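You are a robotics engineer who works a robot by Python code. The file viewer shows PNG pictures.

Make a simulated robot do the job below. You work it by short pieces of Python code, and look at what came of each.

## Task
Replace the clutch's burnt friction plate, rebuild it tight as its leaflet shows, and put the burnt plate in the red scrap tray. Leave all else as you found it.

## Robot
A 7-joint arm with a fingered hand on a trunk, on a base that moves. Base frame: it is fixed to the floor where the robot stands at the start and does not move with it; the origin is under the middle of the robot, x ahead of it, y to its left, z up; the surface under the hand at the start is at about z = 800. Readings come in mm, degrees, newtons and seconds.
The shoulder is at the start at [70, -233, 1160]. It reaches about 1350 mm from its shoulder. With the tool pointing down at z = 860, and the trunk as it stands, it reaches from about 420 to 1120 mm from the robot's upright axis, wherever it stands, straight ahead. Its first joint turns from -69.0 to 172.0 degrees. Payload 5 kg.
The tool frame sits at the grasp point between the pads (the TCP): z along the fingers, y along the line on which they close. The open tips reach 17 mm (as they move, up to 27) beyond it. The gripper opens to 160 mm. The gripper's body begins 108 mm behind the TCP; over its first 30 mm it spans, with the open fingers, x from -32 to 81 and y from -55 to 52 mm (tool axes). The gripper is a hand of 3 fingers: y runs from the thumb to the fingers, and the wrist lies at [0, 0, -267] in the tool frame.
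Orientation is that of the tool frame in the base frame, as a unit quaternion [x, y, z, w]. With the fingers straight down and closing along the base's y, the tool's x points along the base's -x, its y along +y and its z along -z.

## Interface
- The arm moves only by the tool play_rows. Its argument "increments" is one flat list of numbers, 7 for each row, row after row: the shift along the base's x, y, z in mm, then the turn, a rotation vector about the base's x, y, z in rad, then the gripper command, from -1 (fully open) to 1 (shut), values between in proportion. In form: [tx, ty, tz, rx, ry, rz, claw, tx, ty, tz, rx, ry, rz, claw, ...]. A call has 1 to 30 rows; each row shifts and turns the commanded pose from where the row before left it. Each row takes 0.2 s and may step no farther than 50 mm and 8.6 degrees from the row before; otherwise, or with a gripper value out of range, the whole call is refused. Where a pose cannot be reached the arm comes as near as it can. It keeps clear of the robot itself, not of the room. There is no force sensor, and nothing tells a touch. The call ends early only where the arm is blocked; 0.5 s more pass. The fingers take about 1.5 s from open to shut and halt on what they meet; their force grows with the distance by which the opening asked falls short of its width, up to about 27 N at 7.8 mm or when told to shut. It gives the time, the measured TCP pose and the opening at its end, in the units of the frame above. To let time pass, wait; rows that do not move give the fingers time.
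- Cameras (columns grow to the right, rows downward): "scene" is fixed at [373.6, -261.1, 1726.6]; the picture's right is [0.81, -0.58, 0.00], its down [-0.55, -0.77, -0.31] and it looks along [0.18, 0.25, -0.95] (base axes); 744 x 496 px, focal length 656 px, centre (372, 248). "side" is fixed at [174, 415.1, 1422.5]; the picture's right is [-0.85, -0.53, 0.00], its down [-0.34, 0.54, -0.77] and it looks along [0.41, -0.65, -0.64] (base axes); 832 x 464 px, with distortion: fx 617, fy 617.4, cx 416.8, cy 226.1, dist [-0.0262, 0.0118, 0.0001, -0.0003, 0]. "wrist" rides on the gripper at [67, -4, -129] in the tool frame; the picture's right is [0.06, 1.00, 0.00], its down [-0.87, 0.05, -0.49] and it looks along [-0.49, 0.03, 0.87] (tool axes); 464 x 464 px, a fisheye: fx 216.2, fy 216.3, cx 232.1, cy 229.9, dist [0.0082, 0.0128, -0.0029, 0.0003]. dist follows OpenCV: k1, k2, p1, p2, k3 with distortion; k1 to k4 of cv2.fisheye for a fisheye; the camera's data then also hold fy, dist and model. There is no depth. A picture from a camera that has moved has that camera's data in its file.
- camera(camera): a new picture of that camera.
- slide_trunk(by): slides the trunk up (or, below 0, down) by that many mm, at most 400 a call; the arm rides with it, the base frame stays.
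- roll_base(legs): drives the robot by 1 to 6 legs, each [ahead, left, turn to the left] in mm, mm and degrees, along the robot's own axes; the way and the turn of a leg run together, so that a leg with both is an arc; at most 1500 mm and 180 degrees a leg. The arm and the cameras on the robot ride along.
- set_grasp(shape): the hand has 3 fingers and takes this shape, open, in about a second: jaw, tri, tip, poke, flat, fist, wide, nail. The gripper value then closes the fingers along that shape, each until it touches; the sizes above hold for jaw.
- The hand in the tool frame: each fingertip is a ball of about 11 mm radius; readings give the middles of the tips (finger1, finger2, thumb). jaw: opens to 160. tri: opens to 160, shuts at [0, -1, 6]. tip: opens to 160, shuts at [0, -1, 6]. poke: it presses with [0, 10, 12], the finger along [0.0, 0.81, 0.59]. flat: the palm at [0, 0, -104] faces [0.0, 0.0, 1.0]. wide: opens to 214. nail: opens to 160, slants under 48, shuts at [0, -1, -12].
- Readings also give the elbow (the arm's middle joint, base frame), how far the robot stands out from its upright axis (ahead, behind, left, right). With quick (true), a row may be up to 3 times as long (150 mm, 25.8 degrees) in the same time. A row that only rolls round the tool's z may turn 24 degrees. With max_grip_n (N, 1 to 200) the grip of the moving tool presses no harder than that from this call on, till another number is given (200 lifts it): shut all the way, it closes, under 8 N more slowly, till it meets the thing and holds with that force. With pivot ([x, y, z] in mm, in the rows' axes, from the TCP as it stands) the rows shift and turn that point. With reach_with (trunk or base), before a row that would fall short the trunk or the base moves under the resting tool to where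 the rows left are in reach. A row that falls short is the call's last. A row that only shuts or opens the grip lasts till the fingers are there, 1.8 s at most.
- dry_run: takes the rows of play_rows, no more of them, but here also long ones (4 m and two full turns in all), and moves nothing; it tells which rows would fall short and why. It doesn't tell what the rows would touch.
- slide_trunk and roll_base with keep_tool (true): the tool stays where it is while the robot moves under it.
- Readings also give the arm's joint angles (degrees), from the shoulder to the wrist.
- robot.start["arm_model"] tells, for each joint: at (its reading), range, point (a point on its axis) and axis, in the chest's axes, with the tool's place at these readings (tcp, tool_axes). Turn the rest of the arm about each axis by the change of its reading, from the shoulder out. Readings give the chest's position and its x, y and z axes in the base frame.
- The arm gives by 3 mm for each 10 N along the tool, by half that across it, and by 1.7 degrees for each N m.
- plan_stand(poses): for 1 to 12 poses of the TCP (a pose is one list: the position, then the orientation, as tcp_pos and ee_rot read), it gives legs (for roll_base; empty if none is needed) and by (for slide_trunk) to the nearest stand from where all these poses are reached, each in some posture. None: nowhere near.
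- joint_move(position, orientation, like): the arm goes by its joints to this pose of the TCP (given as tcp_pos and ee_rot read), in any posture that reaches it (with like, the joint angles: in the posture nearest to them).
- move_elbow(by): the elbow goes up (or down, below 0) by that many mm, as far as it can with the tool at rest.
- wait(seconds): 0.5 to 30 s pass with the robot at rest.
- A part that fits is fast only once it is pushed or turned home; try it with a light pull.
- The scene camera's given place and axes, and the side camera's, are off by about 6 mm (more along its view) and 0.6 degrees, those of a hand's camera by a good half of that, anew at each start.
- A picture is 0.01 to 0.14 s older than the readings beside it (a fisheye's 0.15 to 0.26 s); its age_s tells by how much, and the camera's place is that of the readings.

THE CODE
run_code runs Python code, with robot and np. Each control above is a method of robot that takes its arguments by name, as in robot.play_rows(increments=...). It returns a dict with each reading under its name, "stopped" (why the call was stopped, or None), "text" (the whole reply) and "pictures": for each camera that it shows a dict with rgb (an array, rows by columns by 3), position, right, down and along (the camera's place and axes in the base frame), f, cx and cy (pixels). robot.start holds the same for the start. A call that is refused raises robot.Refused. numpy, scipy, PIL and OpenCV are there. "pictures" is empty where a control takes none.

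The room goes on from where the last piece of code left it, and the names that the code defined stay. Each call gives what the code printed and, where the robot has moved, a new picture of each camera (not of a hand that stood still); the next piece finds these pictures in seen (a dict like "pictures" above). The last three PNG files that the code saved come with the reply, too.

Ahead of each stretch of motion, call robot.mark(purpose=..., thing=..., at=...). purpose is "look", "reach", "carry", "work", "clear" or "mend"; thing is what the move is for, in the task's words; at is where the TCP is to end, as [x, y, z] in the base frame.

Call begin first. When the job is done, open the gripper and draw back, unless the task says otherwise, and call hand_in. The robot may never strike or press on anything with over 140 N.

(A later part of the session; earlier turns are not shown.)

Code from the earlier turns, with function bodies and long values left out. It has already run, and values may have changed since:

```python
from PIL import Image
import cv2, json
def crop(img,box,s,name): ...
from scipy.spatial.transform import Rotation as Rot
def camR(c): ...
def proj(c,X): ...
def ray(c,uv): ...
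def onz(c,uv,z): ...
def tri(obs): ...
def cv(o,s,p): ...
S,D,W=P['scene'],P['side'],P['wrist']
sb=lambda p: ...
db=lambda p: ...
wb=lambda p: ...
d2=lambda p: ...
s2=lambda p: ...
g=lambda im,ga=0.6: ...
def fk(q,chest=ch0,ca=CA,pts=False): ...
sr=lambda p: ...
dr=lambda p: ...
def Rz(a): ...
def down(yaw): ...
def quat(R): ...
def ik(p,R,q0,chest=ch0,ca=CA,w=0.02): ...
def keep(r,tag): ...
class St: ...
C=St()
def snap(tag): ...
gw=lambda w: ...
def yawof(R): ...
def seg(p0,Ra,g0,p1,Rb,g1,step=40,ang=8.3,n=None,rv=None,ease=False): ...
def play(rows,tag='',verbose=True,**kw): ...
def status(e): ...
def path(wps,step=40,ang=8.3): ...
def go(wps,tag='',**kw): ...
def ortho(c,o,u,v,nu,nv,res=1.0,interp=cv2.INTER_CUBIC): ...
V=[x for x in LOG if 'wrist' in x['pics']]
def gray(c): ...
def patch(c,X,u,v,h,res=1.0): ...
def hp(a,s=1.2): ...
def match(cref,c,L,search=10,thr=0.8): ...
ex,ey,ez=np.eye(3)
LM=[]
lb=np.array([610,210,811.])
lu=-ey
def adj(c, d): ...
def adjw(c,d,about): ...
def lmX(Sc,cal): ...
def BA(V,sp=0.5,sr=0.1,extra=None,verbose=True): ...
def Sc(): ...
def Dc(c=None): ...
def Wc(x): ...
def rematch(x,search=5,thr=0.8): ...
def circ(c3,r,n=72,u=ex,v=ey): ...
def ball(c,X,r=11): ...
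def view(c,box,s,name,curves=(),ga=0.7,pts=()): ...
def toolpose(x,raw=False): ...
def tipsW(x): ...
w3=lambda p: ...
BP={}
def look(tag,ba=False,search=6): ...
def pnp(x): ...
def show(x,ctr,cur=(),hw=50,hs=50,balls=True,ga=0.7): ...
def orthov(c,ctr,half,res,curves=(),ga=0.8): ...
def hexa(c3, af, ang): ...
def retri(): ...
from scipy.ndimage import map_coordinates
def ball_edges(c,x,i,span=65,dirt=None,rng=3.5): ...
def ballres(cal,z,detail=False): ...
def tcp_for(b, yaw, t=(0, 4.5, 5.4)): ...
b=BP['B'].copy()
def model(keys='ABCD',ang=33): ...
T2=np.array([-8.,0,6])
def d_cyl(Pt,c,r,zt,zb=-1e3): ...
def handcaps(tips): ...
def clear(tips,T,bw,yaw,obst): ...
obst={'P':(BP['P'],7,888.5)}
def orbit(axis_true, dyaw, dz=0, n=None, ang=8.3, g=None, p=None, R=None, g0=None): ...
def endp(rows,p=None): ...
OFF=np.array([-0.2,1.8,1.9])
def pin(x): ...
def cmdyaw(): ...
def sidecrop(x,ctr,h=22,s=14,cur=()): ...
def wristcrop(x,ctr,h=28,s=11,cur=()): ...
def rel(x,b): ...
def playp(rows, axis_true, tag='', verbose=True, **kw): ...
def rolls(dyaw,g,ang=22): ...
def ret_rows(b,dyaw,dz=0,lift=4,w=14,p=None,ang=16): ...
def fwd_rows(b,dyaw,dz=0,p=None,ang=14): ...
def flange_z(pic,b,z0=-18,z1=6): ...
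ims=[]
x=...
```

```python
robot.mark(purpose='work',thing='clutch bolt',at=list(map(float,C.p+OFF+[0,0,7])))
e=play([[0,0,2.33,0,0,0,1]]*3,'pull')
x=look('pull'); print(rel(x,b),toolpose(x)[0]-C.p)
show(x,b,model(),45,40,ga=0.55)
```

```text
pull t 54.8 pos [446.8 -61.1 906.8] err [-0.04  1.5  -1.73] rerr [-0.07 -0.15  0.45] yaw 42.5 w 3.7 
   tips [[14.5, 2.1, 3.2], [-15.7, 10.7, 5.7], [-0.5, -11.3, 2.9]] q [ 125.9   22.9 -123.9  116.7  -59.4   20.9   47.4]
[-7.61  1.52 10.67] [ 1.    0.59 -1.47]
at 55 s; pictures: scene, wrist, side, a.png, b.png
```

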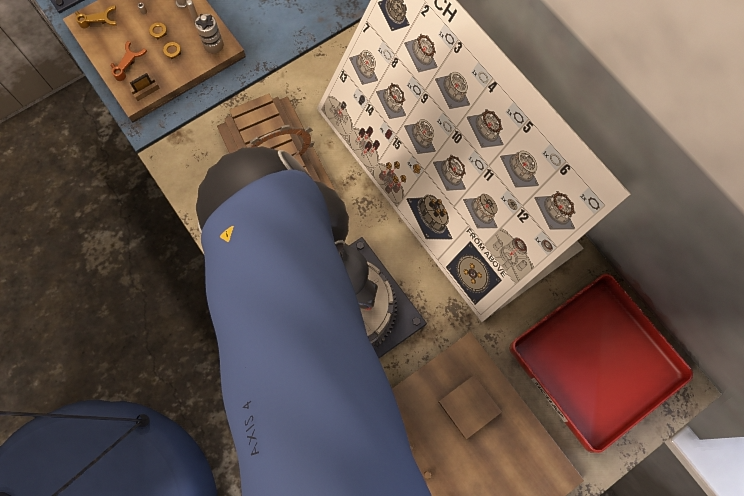

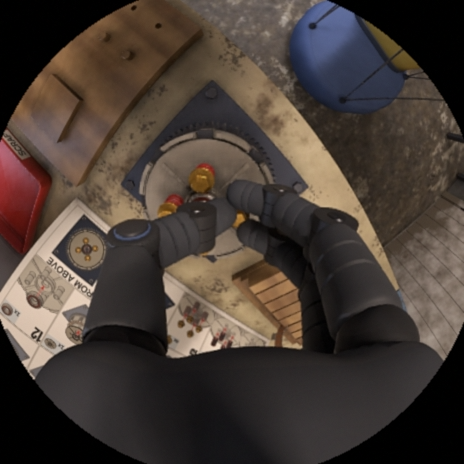

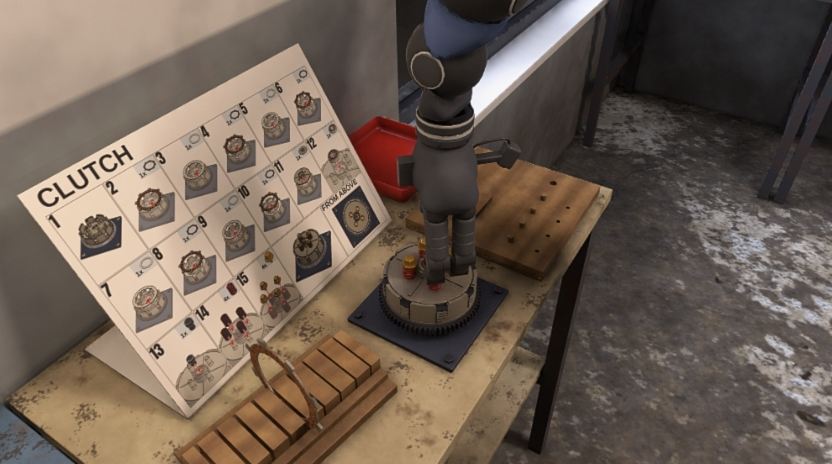

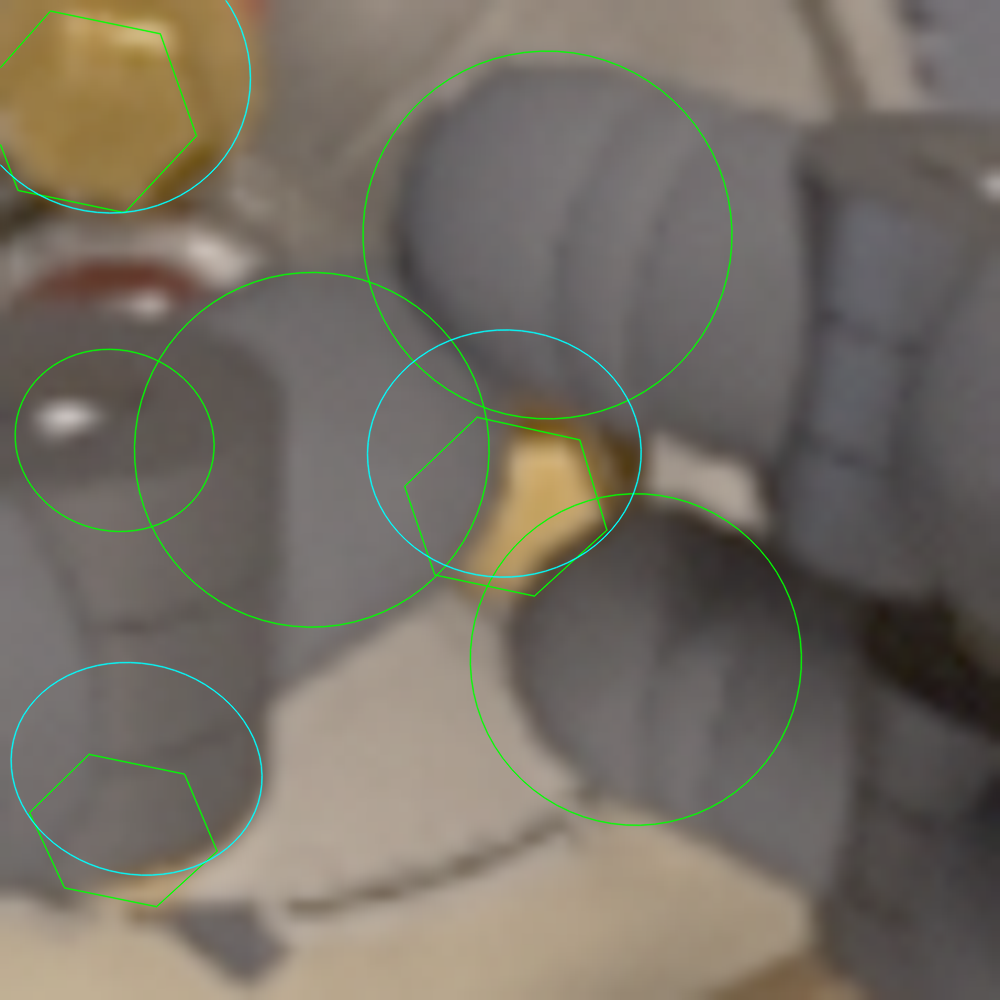

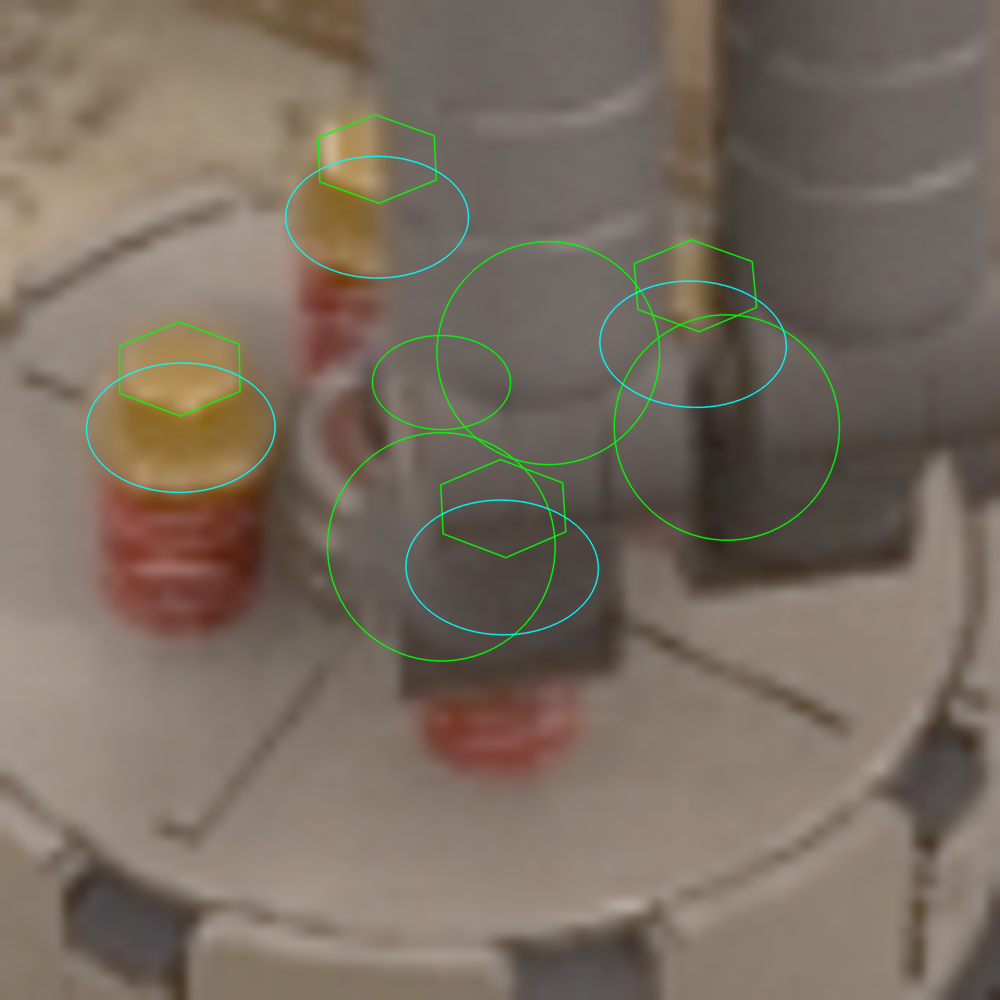

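```python
def hexview(x,b,half=11,res=0.07,cur=()):
    im=orthov(Wc(x),b,half,res,[],1.0).astype(float); ch=im[...,0]*0.5+im[...,1]*0.5
    n=len(ch); c0=ch[n//2-50:n//2+50,n//2-50:n//2+50]; m=np.median(c0)
    ch=cv2.GaussianBlur(ch,(0,0),3); out=np.clip((im/m-0.6)/0.8*255,0,255).astype(np.uint8).copy()
    cv2.putText(out,'%s %.0f'%(x['tag'],yawof(toolpose(x)[1])),(3,14),0,0.5,(0,255,0),1)
    return out
L=[y for y in V if y['tag'] in('pre1b','pre3','pre4','shut2','turn1','turn1b','open','fwd')]
ims=[hexview(y,b) for y in L]
while len(ims)%4: ims.append(ims[0]*0)
Image.fromarray(np.vstack([np.hstack(ims[i:i+4]) for i in range(0,len(ims),4)])).save('a.png')
```

```text
at 55 s; pictures: a.png
```

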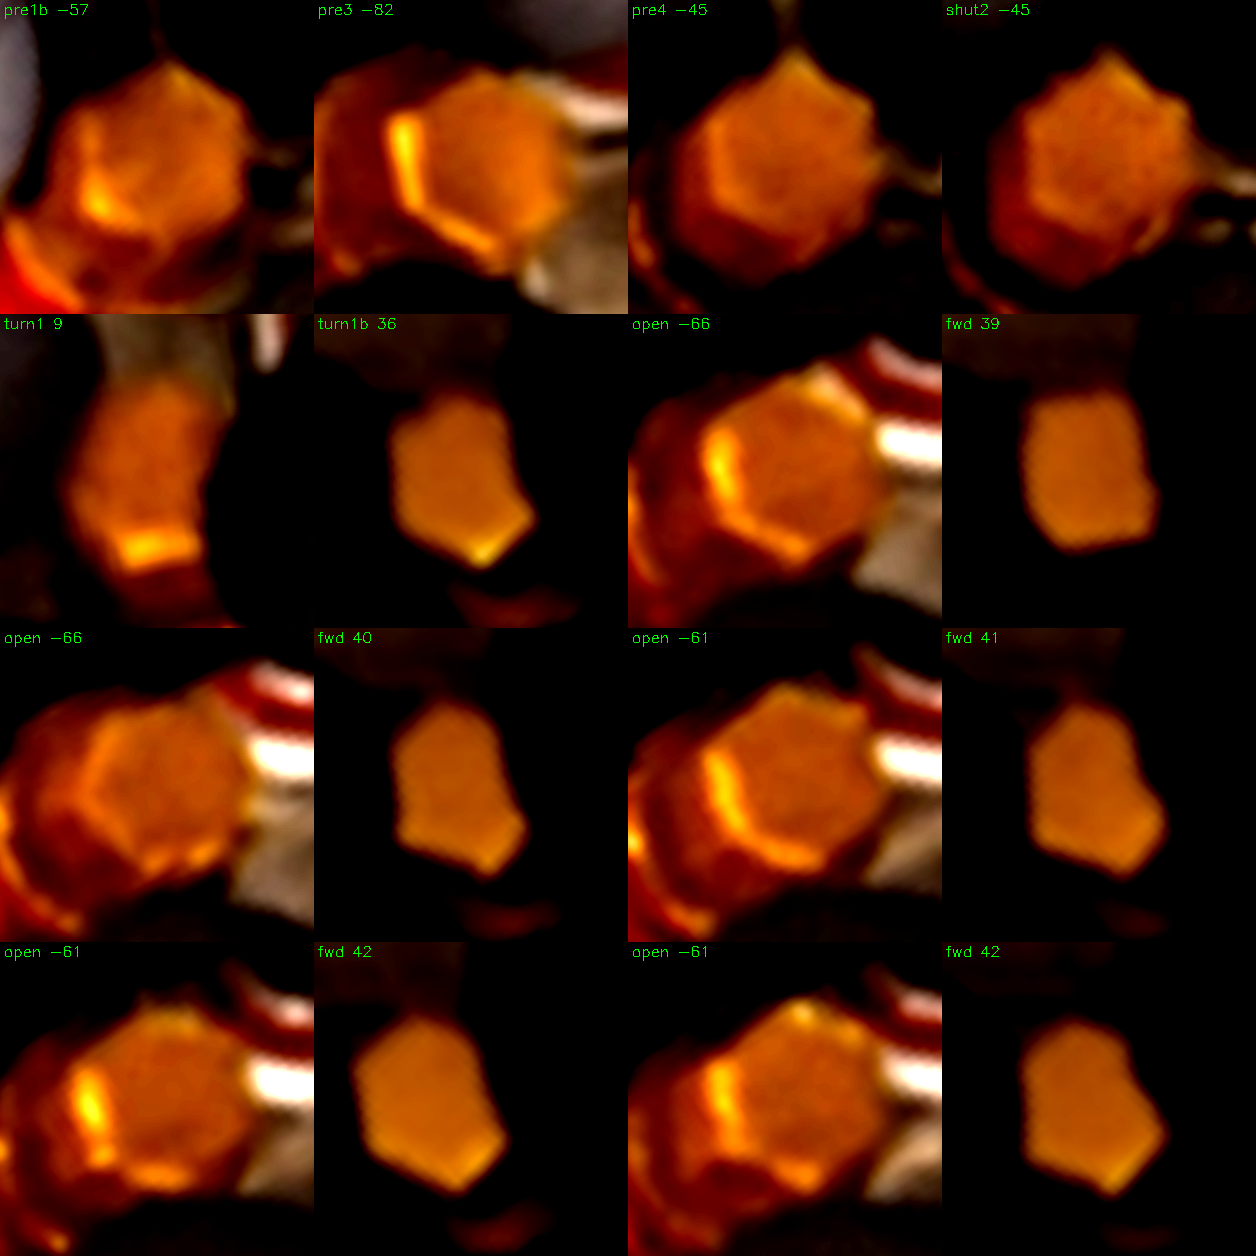

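```python
robot.mark(purpose='work',thing='clutch bolt',at=list(map(float,tcp_for(b+[0,0,-1.5],-26,T2)+OFF)))
g_=gw(15)
rows=[[0,0,0,0,0,0,g_]]+orbit(b,-26-cmdyaw(),-3,ang=16,g=g_)
tgt=tcp_for(b+[0,0,-1.8],-26,T2); d=tgt-endp(rows); rows+=[list(d/2)+[0,0,0,g_]]*2
e=play(rows,'open',quick=True,max_grip_n=12)
x=look('open'); print(rel(x,b),flange_z(x['pics']['side'],b)); i1=np.vstack([sidecrop(x,b,s=11,cur=model('B')),wristcrop(x,b,22,cur=model('B'))])
e=play([[0,0,0,0,0,0,1],[0,0,0,0,0,0,1]],'shut')
x=look('shut'); print(rel(x,b),toolpose(x)[0]-C.p); i2=np.vstack([sidecrop(x,b,s=11,cur=model('B')),wristcrop(x,b,22,cur=model('B'))])
rows=orbit(b,40,7,n=6,g=1); sh=-1.0*C.R[:,1]; rows[0][0]+=sh[0]; rows[0][1]+=sh[1]
e=play(rows,'lift')
x=look('lift'); print(rel(x,b),toolpose(x)[0]-C.p); i3=np.vstack([sidecrop(x,b,s=11,cur=model('B')),wristcrop(x,b,22,cur=model('B'))])
Image.fromarray(np.hstack([i1,i2,i3])).save('a.png')
```

```text
open t 57.4 pos [444.  -54.  898.4] err [-1.48  0.05 -0.3 ] rerr [0.05 0.22 0.23] yaw -25.8 w 15.2 
   tips [[15.2, 17.9, 6.0], [-14.7, 17.7, 6.3], [0.0, -19.5, 4.5]] q [ 121.1   24.3 -118.4  116.1  -64.7   18.9  115. ]
[-6.58  1.59  3.74] [4.05]
shut t 58.3 pos [444.1 -54.  898.4] err [-1.38  0.05 -0.3 ] rerr [0.14 0.09 0.35] yaw -25.7 w 11.1 
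   tips [[14.6, 9.5, 6.0], [-14.7, 17.7, 6.3], [0.0, -19.5, 4.5]] q [ 121.1   24.3 -118.4  116.1  -64.7   18.9  114.9]
[-6.65  1.73  2.6 ] [ 0.26 -0.38  0.32]
lift t 60.1 pos [444.4 -58.8 905.2] err [-0.07  1.59 -0.5 ] rerr [-0.1  -0.13  0.01] yaw 14.0 w 5.9 
   tips [[14.6, 4.9, 3.9], [-15.3, 14.4, 5.6], [-0.7, -13.4, 3.9]] q [ 124.4   23.6 -121.7  116.7  -61.7   20.3   75.6]
[-7.84  2.26 10.24] [0.95 0.53 0.95]
at 60 s; pictures: scene, wrist, side, a.png
```

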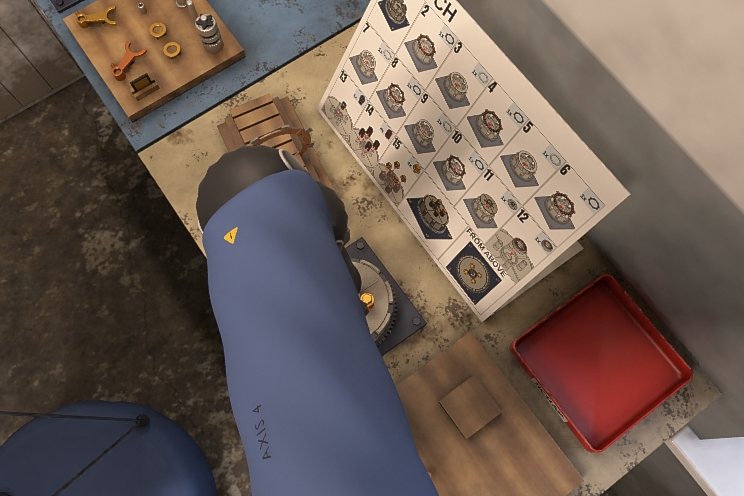

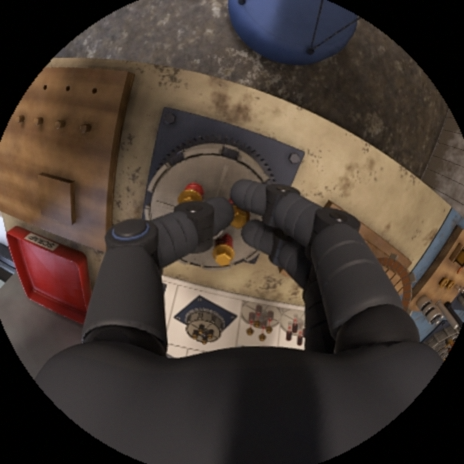

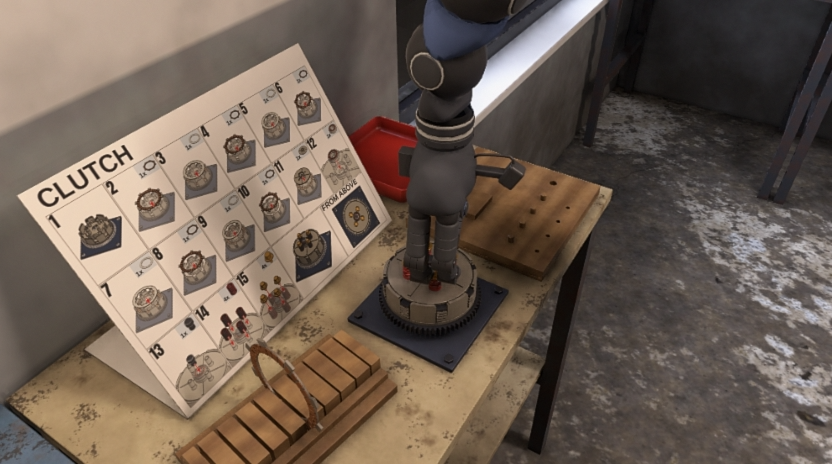

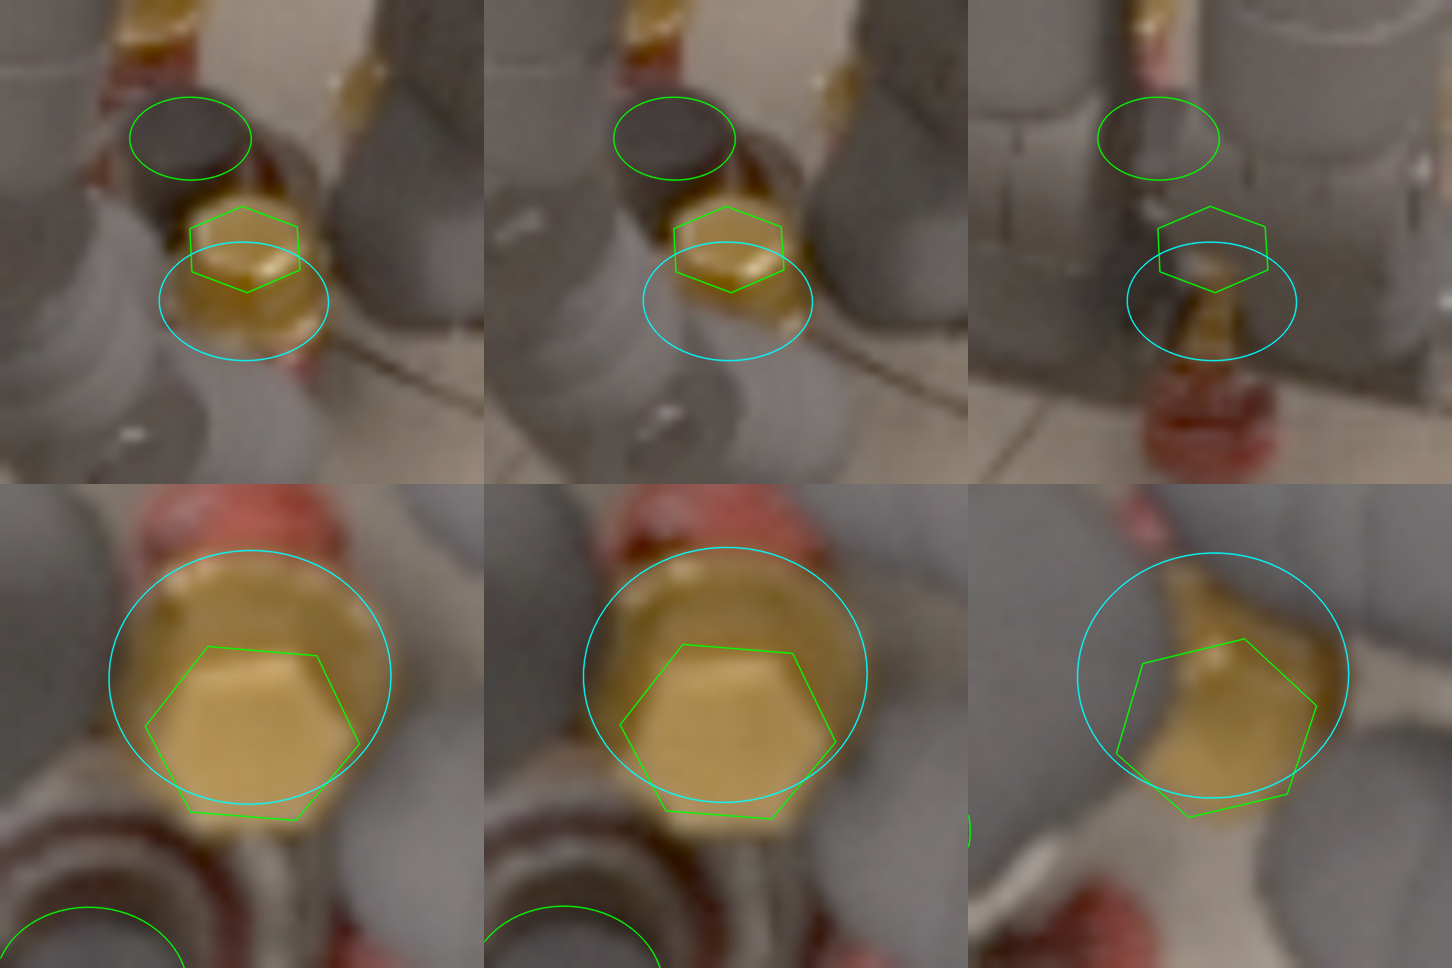

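```python
hv=[hexview(V[-3],b),hexview(V[-1],b)]
OFF=np.array([0.3,0.7,1.2])
g_=gw(16)
rows=[[0,0,0,0,0,0,g_]]+orbit(b,-52-cmdyaw(),-2,ang=16,g=g_)
tgt=tcp_for(b+[0,0,0.0],-52,T2); d=tgt-endp(rows); rows+=[list(d/2)+[0,0,0,g_]]*2
e=play(rows,'open',quick=True,max_grip_n=200)
x=look('open'); print(rel(x,b),toolpose(x)[0]-C.p,flange_z(x['pics']['side'],b)); hv.append(hexview(x,b))
e=play([[0,0,0,0,0,0,1],[0,0,0,0,0,0,1]],'shut')
x=look('shut'); print(rel(x,b),toolpose(x)[0]-C.p); hv.append(hexview(x,b))
for i in range(4):
    e=play(orbit(b,21,0,g=1),'t')
    x=look('t'); print(rel(x,b),toolpose(x)[0]-C.p); hv.append(hexview(x,b))
Image.fromarray(np.vstack([np.hstack(hv[i:i+4]) for i in (0,4)])).save('a.png')
```

```text
open t 62.7 pos [447.1 -50.1 902.1] err [-0.14  0.05  0.9 ] rerr [-0.16  0.2   0.3 ] yaw -51.7 w 17.5 
   tips [[15.5, 18.2, 5.5], [-15.1, 18.4, 6.2], [0.5, -19.6, 5.1]] q [ 119.9   24.4 -116.3  115.3  -66.9   19.   140.5]
[-7.72 -0.15  6.23] [0.61 0.55 1.46] [-8.45]
shut t 64.0 pos [447.1 -50.5 902.3] err [-0.14 -0.35  1.1 ] rerr [0.05 0.1  0.41] yaw -51.6 w 8.8 
   tips [[15.0, 7.8, 3.9], [-15.1, 13.5, 5.5], [-0.3, -16.9, 3.6]] q [ 119.9   24.4 -116.3  115.4  -66.8   19.   140.4]
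[-7.37 -0.14  5.46] [0.79 0.26 0.69]
t t 65.1 pos [446.  -51.9 902.7] err [0.69 0.44 1.5 ] rerr [-0.25 -0.05  0.15] yaw -30.9 w 6.2 
   tips [[14.8, 7.4, 6.2], [-15.1, 13.5, 5.5], [0.0, -16.2, 3.3]] q [ 121.3   24.1 -117.8  116.1  -65.3   19.   120.2]
[-7.95  0.43  6.35] [0.13 0.34 1.54]
t t 66.2 pos [444.4 -55.4 903. ] err [ 0.11 -0.33  1.8 ] rerr [0.01 0.11 0.02] yaw -10.0 w 5.0 
   tips [[14.2, 6.7, 4.9], [-14.1, 12.3, 6.5], [0.0, -15.1, 4.5]] q [ 122.6   23.8 -119.7  116.2  -63.5   19.8   99.3]
[-7.23  0.34  7.22] [1.01 0.26 2.42]
t t 67.2 pos [443.4 -58.4 903. ] err [-0.92 -0.42  1.8 ] rerr [0.23 0.02 0.36] yaw 11.4 w 4.1 
   tips [[14.5, 3.4, 4.6], [-15.2, 12.5, 5.7], [0.0, -15.1, 4.5]] q [ 123.8   23.6 -121.4  116.6  -61.6   20.    78.3]
[-6.7  -1.49  6.67] [1.28 2.4  1.85]
t t 68.2 pos [446.  -59.5 902.2] err [0.61 1.2  1.  ] rerr [ 0.14 -0.08  0.52] yaw 32.5 w 3.9 
   tips [[14.5, 3.4, 4.6], [-14.4, 13.2, 6.7], [-0.5, -13.8, 4.2]] q [ 125.1   23.1 -123.3  116.5  -59.9   20.7   57.3]
[-6.52  1.19  7.22] [2.16 0.47 2.4 ]
at 68 s; pictures: scene, wrist, side, a.png
```

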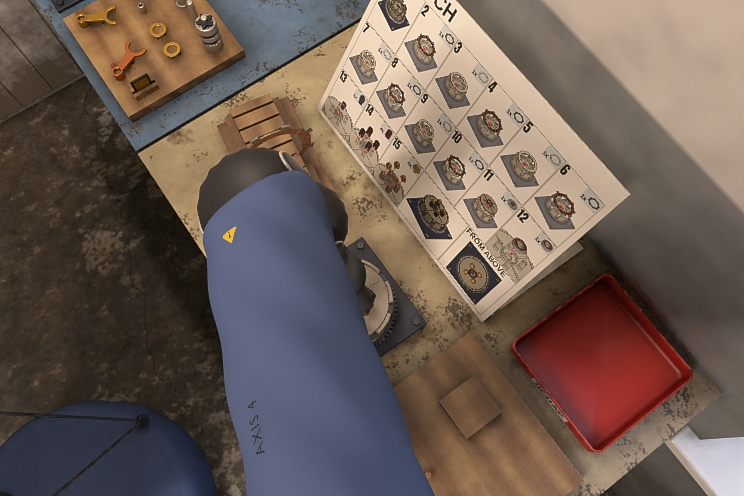

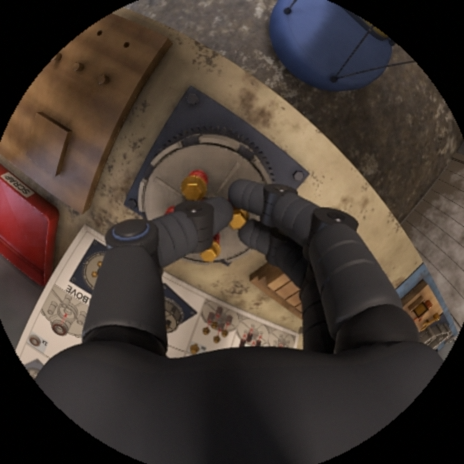

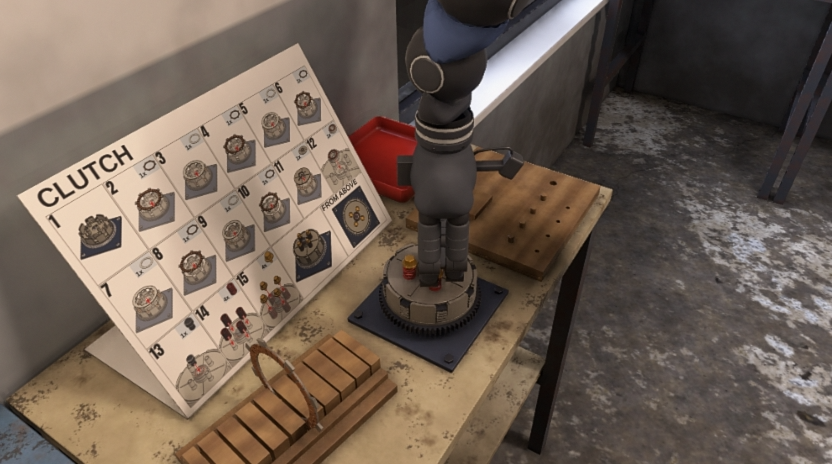

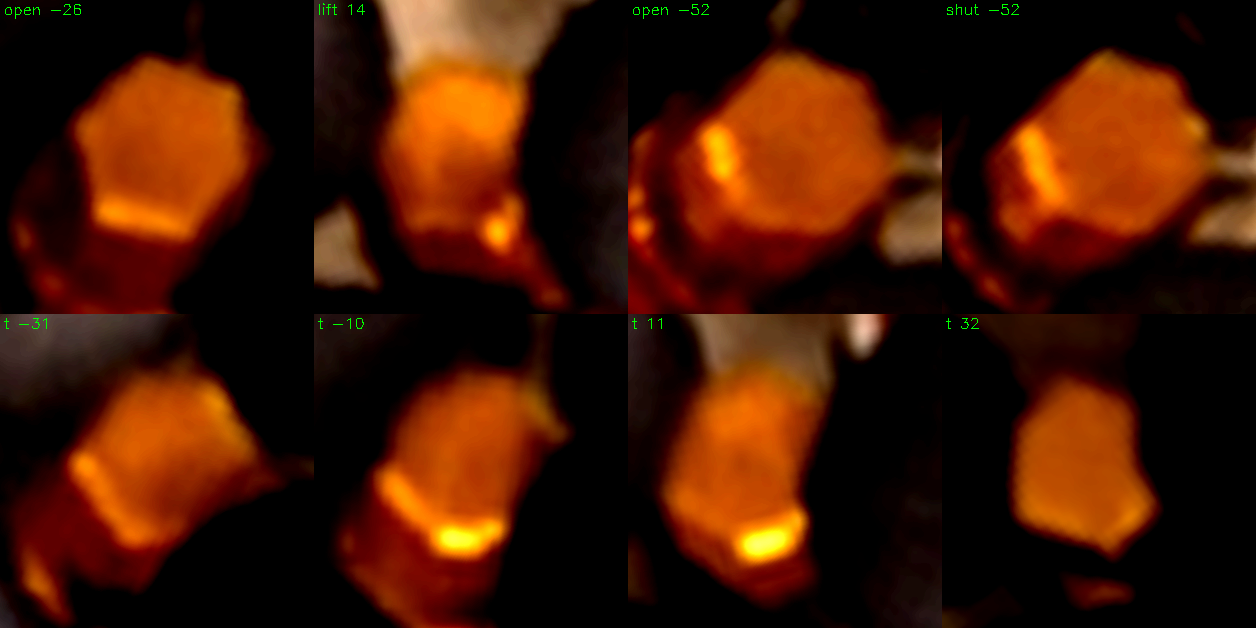

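```python
Xl=np.array([L['X'] for L in LM if L['pl']=='leaf']); cl=Xl.mean(0); nl=np.linalg.svd(Xl-cl)[2][2]
lu2=lu-nl*(lu@nl); lu2/=np.linalg.norm(lu2); lv2=np.cross(nl,lu2); lv2*=np.sign(lv2[2]); lo2=lb-nl*((lb-cl)@nl)
res=0.15; nu,nv=int(225/res),int(95/res); o=lo2+lv2*92-lu2*3
st=[]
for y in V:
    c=Wc(y); 
    if np.linalg.norm(c['position']-(lo2+lu2*130+lv2*40))>290: continue
    im=ortho(c,o,lu2,-lv2,nu,nv,res,cv2.INTER_LANCZOS4).astype(np.float32)
    st.append(im)
ref=ortho(Dc(),o,lu2,-lv2,nu,nv,res,cv2.INTER_LANCZOS4); ref2=ortho(Sc(),o,lu2,-lv2,nu,nv,res,cv2.INTER_LANCZOS4)
num=0; den=1e-3
for im in st:
    gb=cv2.GaussianBlur(im.mean(2),(0,0),25); rb=cv2.GaussianBlur(ref.astype(np.float32).mean(2),(0,0),25)
    m=(gb/rb>0.8).astype(np.float32); m=cv2.erode(m,np.ones((61,61)))[...,None]
    num=num+m*im*(rb/np.maximum(gb,1))[...,None]; den=den+m
av=num/den; sh=av+1.5*(av-cv2.GaussianBlur(av,(0,0),7))
print(len(st))
Image.fromarray(np.vstack([np.clip(sh,0,255).astype(np.uint8),ref,ref2])).save('a.png')
```

```text
1
at 68 s; pictures: a.png
```

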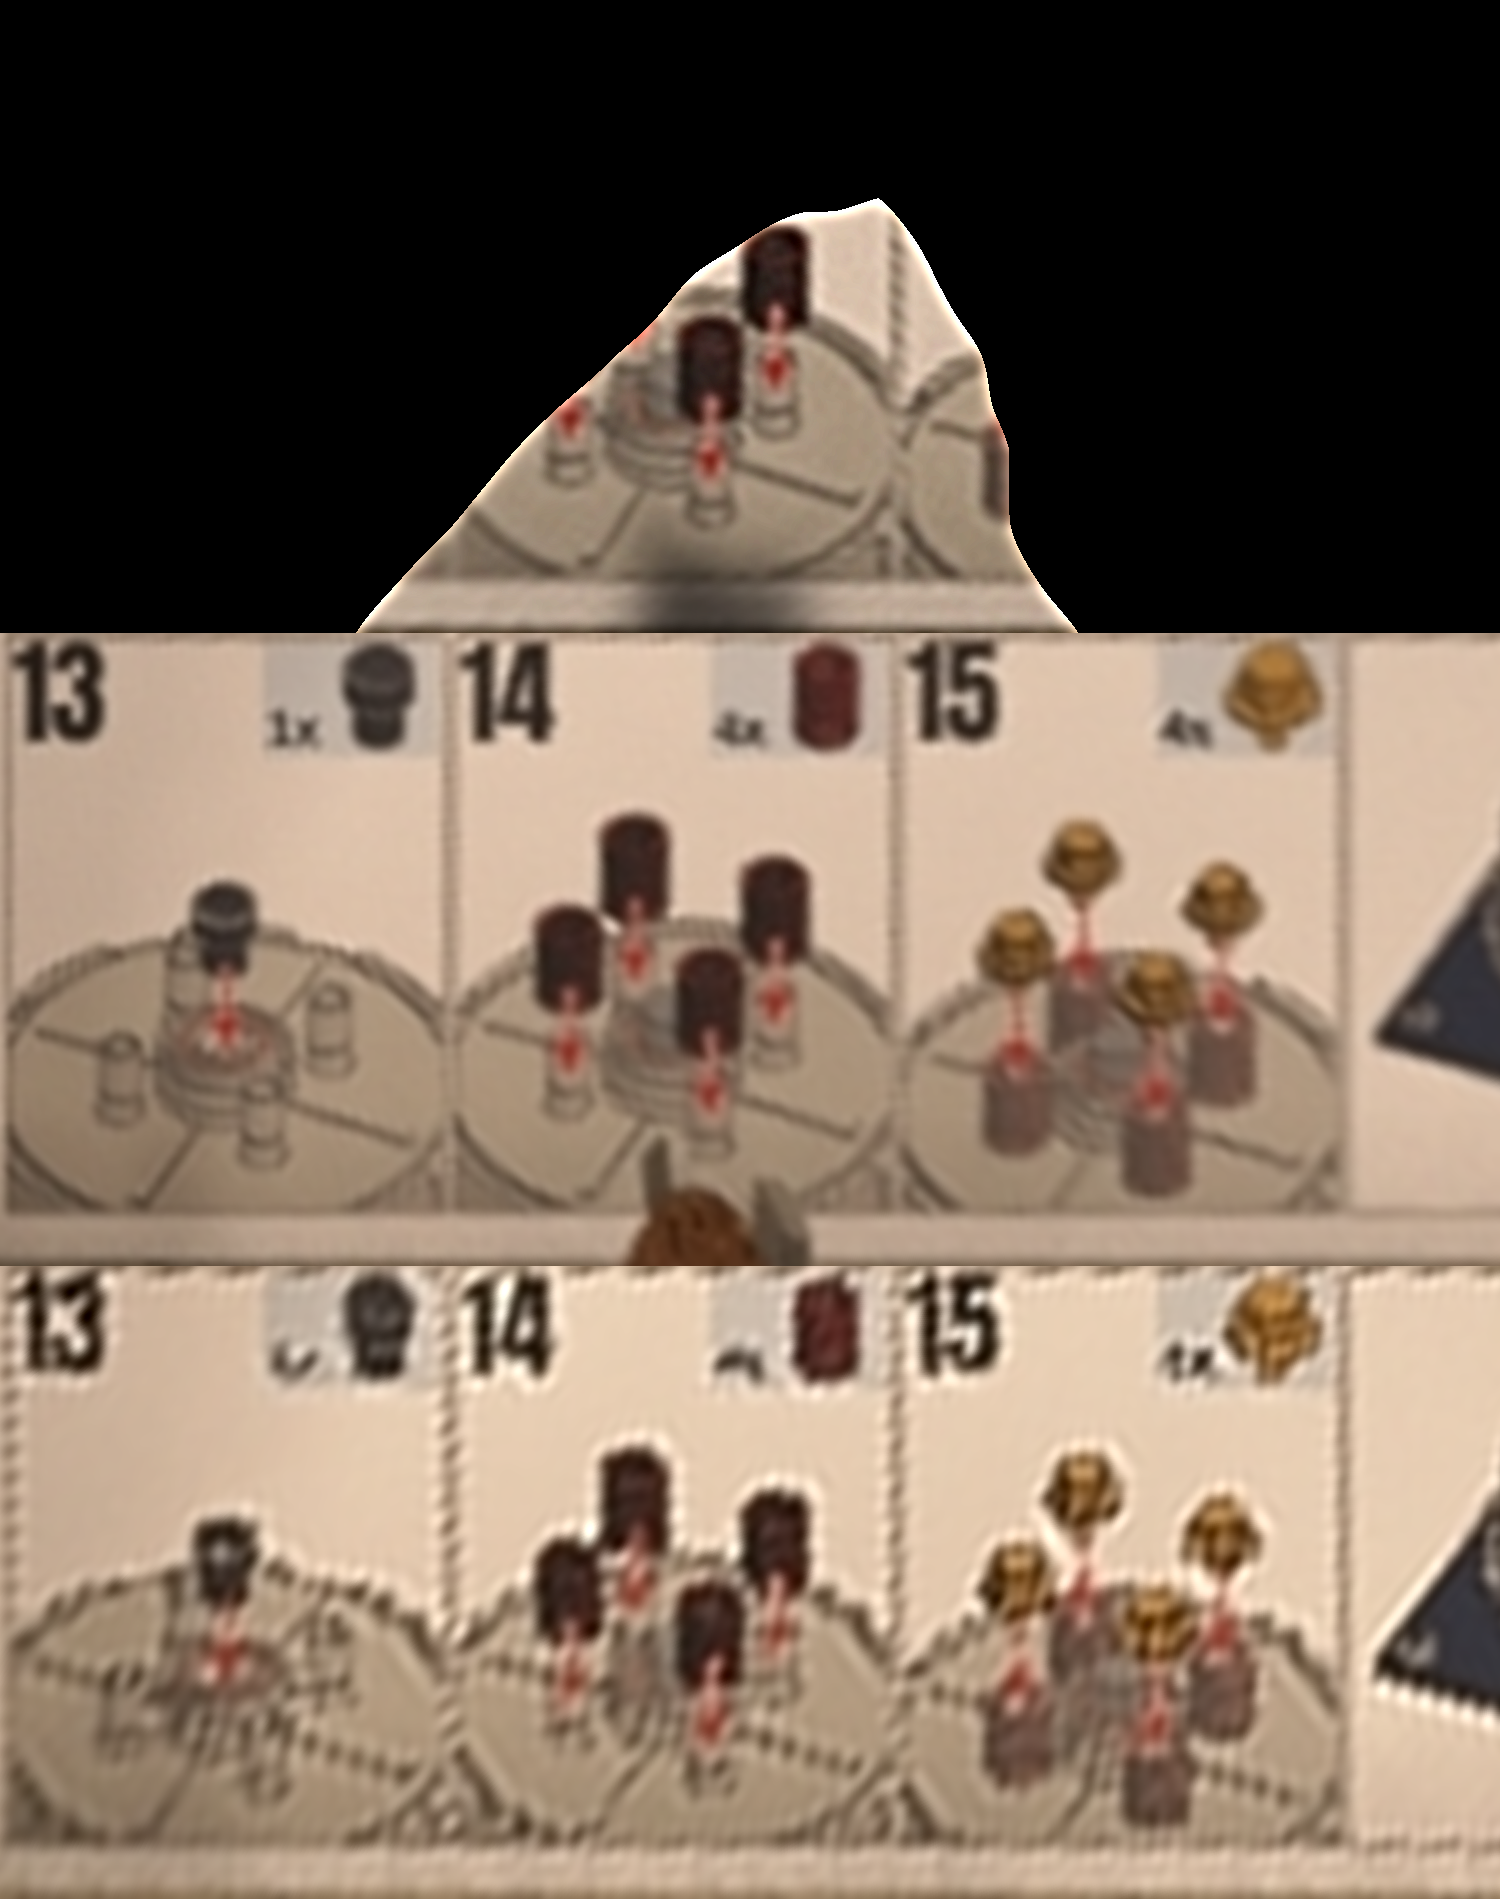

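```python
def handcaps(tips):
    out=[]; t=np.linspace(0,27.5,12)[:,None]
    for i,T in enumerate(tips):
        sl=np.radians(47 if i<2 else 30); sg=1 if i<2 else -1; r_=10.6 if i<2 else 12.2
        a=np.array([0,sg*np.sin(sl),-np.cos(sl)]); o=np.array([0,sg*np.cos(sl),np.sin(sl)])
        out.append((np.array(T)+t*a,r_))
        w_=np.linspace(-r_+1,r_-1,9)[:,None]*ex
        out.append((np.vstack([np.array(T)-a*s*r_/10.6+o*8.7*r_/10.6+w_ for s in (0,4,9.5)]),1))
    return out
def tipsw(w): return [(15,10.3+w/2,6),(-15,10.3+w/2,6),(0,-12-w/2,4.8)]
for k in 'AD': obst[k+'s']=(BP[k],8.8,886)
obst['boss']=(BP['P'],16.5,880)
for w in (24,17):
  print(w,[(y,)+clear(tipsw(w),np.array([-7.8,-.2,6]),b+[0,0,-8.5],y,obst) for y in range(-50,-5,5)])
```

```text
24 [(-50, 'n2:Af', np.float64(-3.0)), (-45, 'n2:Af', np.float64(-0.6)), (-40, 'f2:Af', np.float64(1.6)), (-35, 'n2:Af', np.float64(3.6)), (-30, 'nt:Df', np.float64(5.1)), (-25, 'nt:Df', np.float64(2.3)), (-20, 'nt:Df', np.float64(-0.3)), (-15, 'nt:Df', np.float64(-2.8)), (-10, 'nt:Df', np.float64(-4.6))]
17 [(-50, 'n2:Af', np.float64(-2.1)), (-45, 'n2:Af', np.float64(-0.5)), (-40, 'n2:Af', np.float64(1.6)), (-35, 'n2:Af', np.float64(3.6)), (-30, 'f2:Af', np.float64(5.4)), (-25, 'nt:Df', np.float64(3.3)), (-20, 'nt:Df', np.float64(1.3)), (-15, 'nt:Df', np.float64(-0.4)), (-10, 'nt:Df', np.float64(-1.4))]
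at 68 s; pictures: none, as the robot has not moved
```

```python
OFF=np.array([0.7,0.5,1.4]); TF=np.array([-7.8,-.2,6])
tgt=tcp_for(b+[0,0,-9],-32,TF)
robot.mark(purpose='reach',thing='clutch bolt',at=list(map(float,tgt+OFF)))
rows=[[0,0,0,0,0,0,gw(16)]]+orbit(b,-32-cmdyaw(),0,ang=16,g=gw(16)); rows[1][2]+=4
for r_ in rows[-2:]: r_[6]=gw(24)
d=tgt-endp(rows); rows+=[list(d/3)+[0,0,0,gw(24)]]*3
e=play(rows,'open',quick=True)
x=look('open'); print(rel(x,b),toolpose(x)[0]-C.p); i1=np.vstack([sidecrop(x,b,s=11,cur=model('B')),wristcrop(x,b,22,cur=model('B'))])
robot.mark(purpose='work',thing='clutch bolt',at=list(map(float,tgt+OFF+[0,0,7])))
e=play([[0,0,0,0,0,0,1],[0,0,0,0,0,0,1]],'shut')
x=look('shut'); print(rel(x,b),toolpose(x)[0]-C.p); i2=np.vstack([sidecrop(x,b,s=11,cur=model('B')),wristcrop(x,b,22,cur=model('B'))])
e=play([[0,0,1.75,0,0,0,1]]*4,'pull')
x=look('pull'); print(rel(x,b),toolpose(x)[0]-C.p); i3=np.vstack([sidecrop(x,b,s=11,cur=model('B')),wristcrop(x,b,22,cur=model('B'))])
Image.fromarray(np.hstack([i1,i2,i3])).save('a.png')
```

```text
open t 70.8 pos [446.  -51.3 891.7] err [ 0.74  0.65 -0.3 ] rerr [-0.05  0.25  0.31] yaw -31.7 w 23.5 
   tips [[15.7, 21.9, 5.4], [-14.7, 22.9, 6.1], [0.1, -23.8, 5.4]] q [ 120.3   24.1 -117.9  115.9  -65.1   18.3  120.9]
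[-7.8  -0.09 -3.18] [0.61 0.38 1.24]
shut t 72.3 pos [443.4 -53.5 890.8] err [-1.86 -1.55 -1.2 ] rerr [-0.05  0.25  0.31] yaw -31.7 w 5.7 
   tips [[15.2, -2.2, 1.5], [-14.5, 12.4, 6.0], [0.4, -16.3, 4.4]] q [ 120.2   24.1 -118.   116.   -65.1   18.3  120.9]
[-7.6  -0.28 -3.52] [0.88 0.43 0.89]
pull t 73.6 pos [444.9 -53.  892.5] err [-0.36 -1.05 -6.5 ] rerr [0.05 0.58 0.31] yaw -31.7 w 4.1 
   tips [[14.7, -4.6, 0.2], [-15.2, 12.6, 6.8], [0.4, -15.5, 4.2]] q [ 120.3   24.2 -117.8  115.9  -65.4   18.7  120.9]
[-7.83  1.57 -3.33] [-0.3  -1.03 -5.87]
at 74 s; pictures: scene, wrist, side, a.png
```

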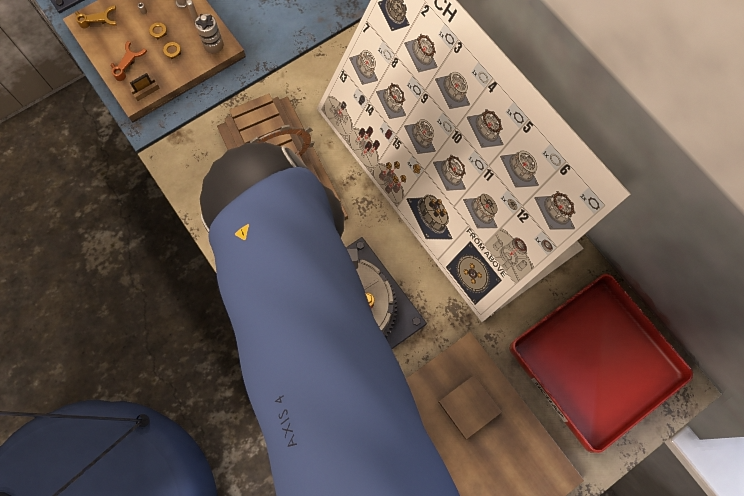

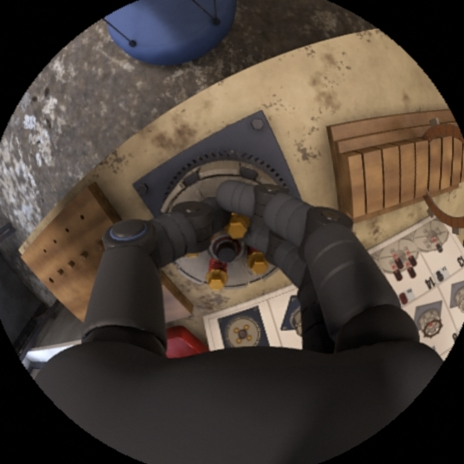

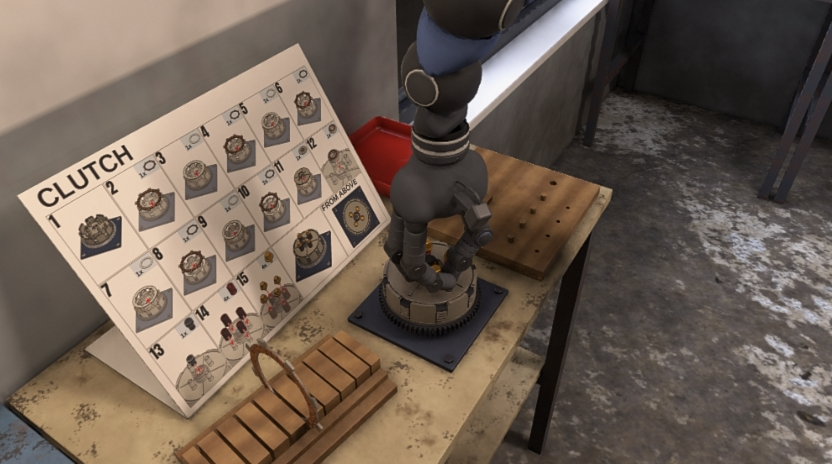

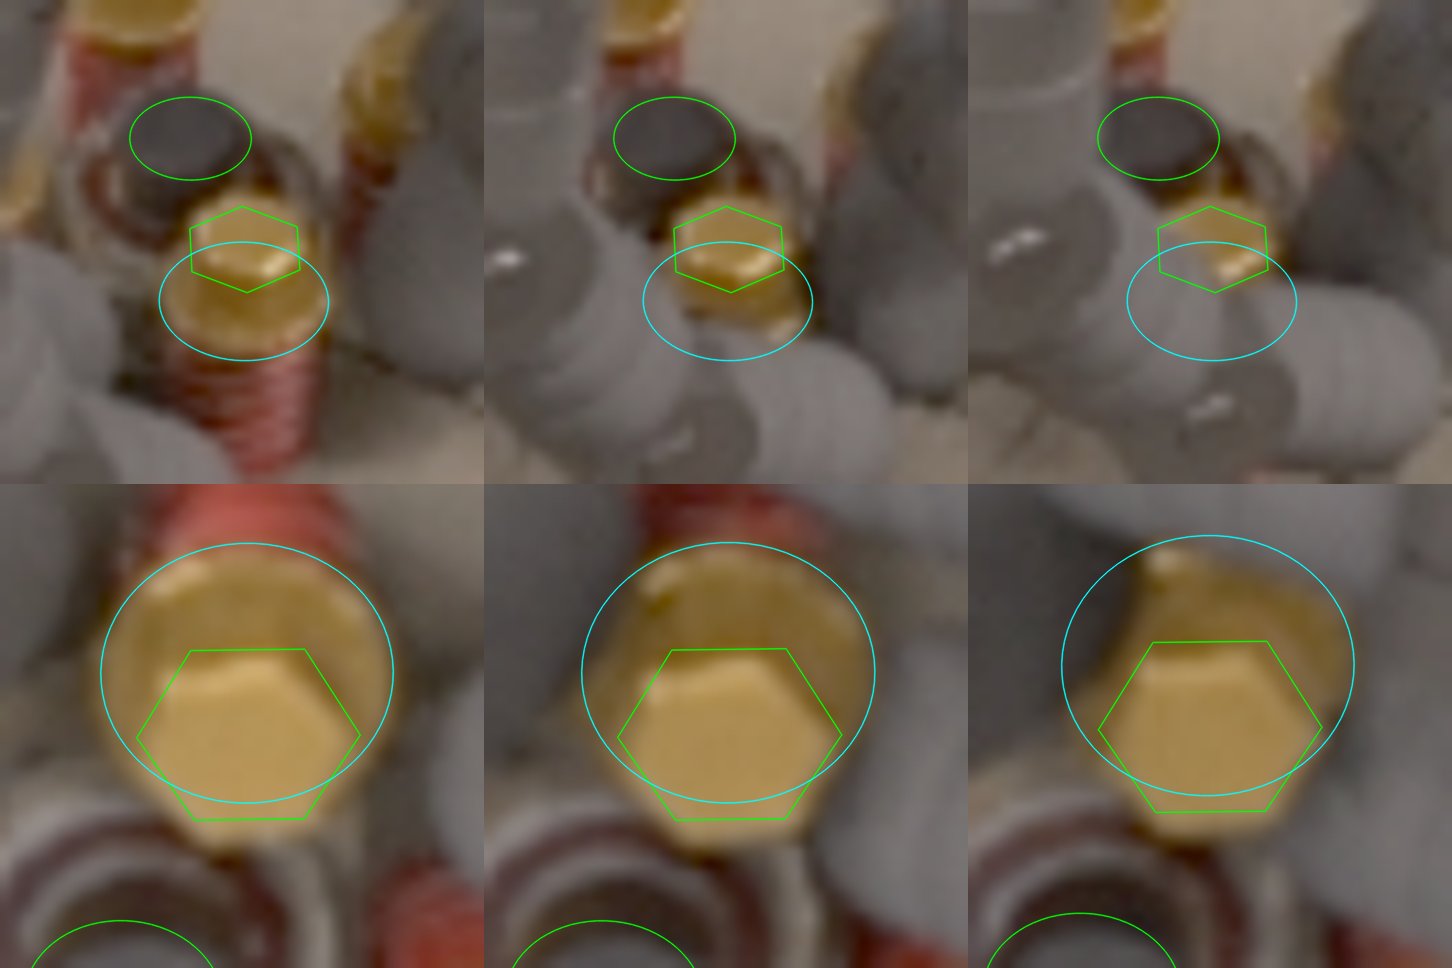

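```python
x=look('pull2'); print(rel(x,b),toolpose(x)[0]-C.p)
c=Wc(x); u=proj(c,b)[0].round().astype(int); bx=(u[0]-45,u[1]-45,u[0]+45,u[1]+45)
Image.fromarray(np.hstack([view(c,bx,8.5,None,[],0.5),view(c,bx,8.5,None,[ball(c,t,r_) for t,r_ in zip(tipsW(x),(10.4,10.4,12))]+model('B'),0.5)])).save('a.png')
c=Dc(x['pics']['side']); u=proj(c,b)[0].round().astype(int); bx=(u[0]-40,u[1]-35,u[0]+40,u[1]+45)
Image.fromarray(np.hstack([view(c,bx,9.5,None,[],0.5),view(c,bx,9.5,None,[ball(c,t,r_) for t,r_ in zip(tipsW(x),(10.4,10.4,12))]+model('B'),0.5)])).save('b.png')
```

```text
[-7.81  1.55 -3.32] [-0.27 -1.02 -5.86]
at 74 s; pictures: a.png, b.png
```

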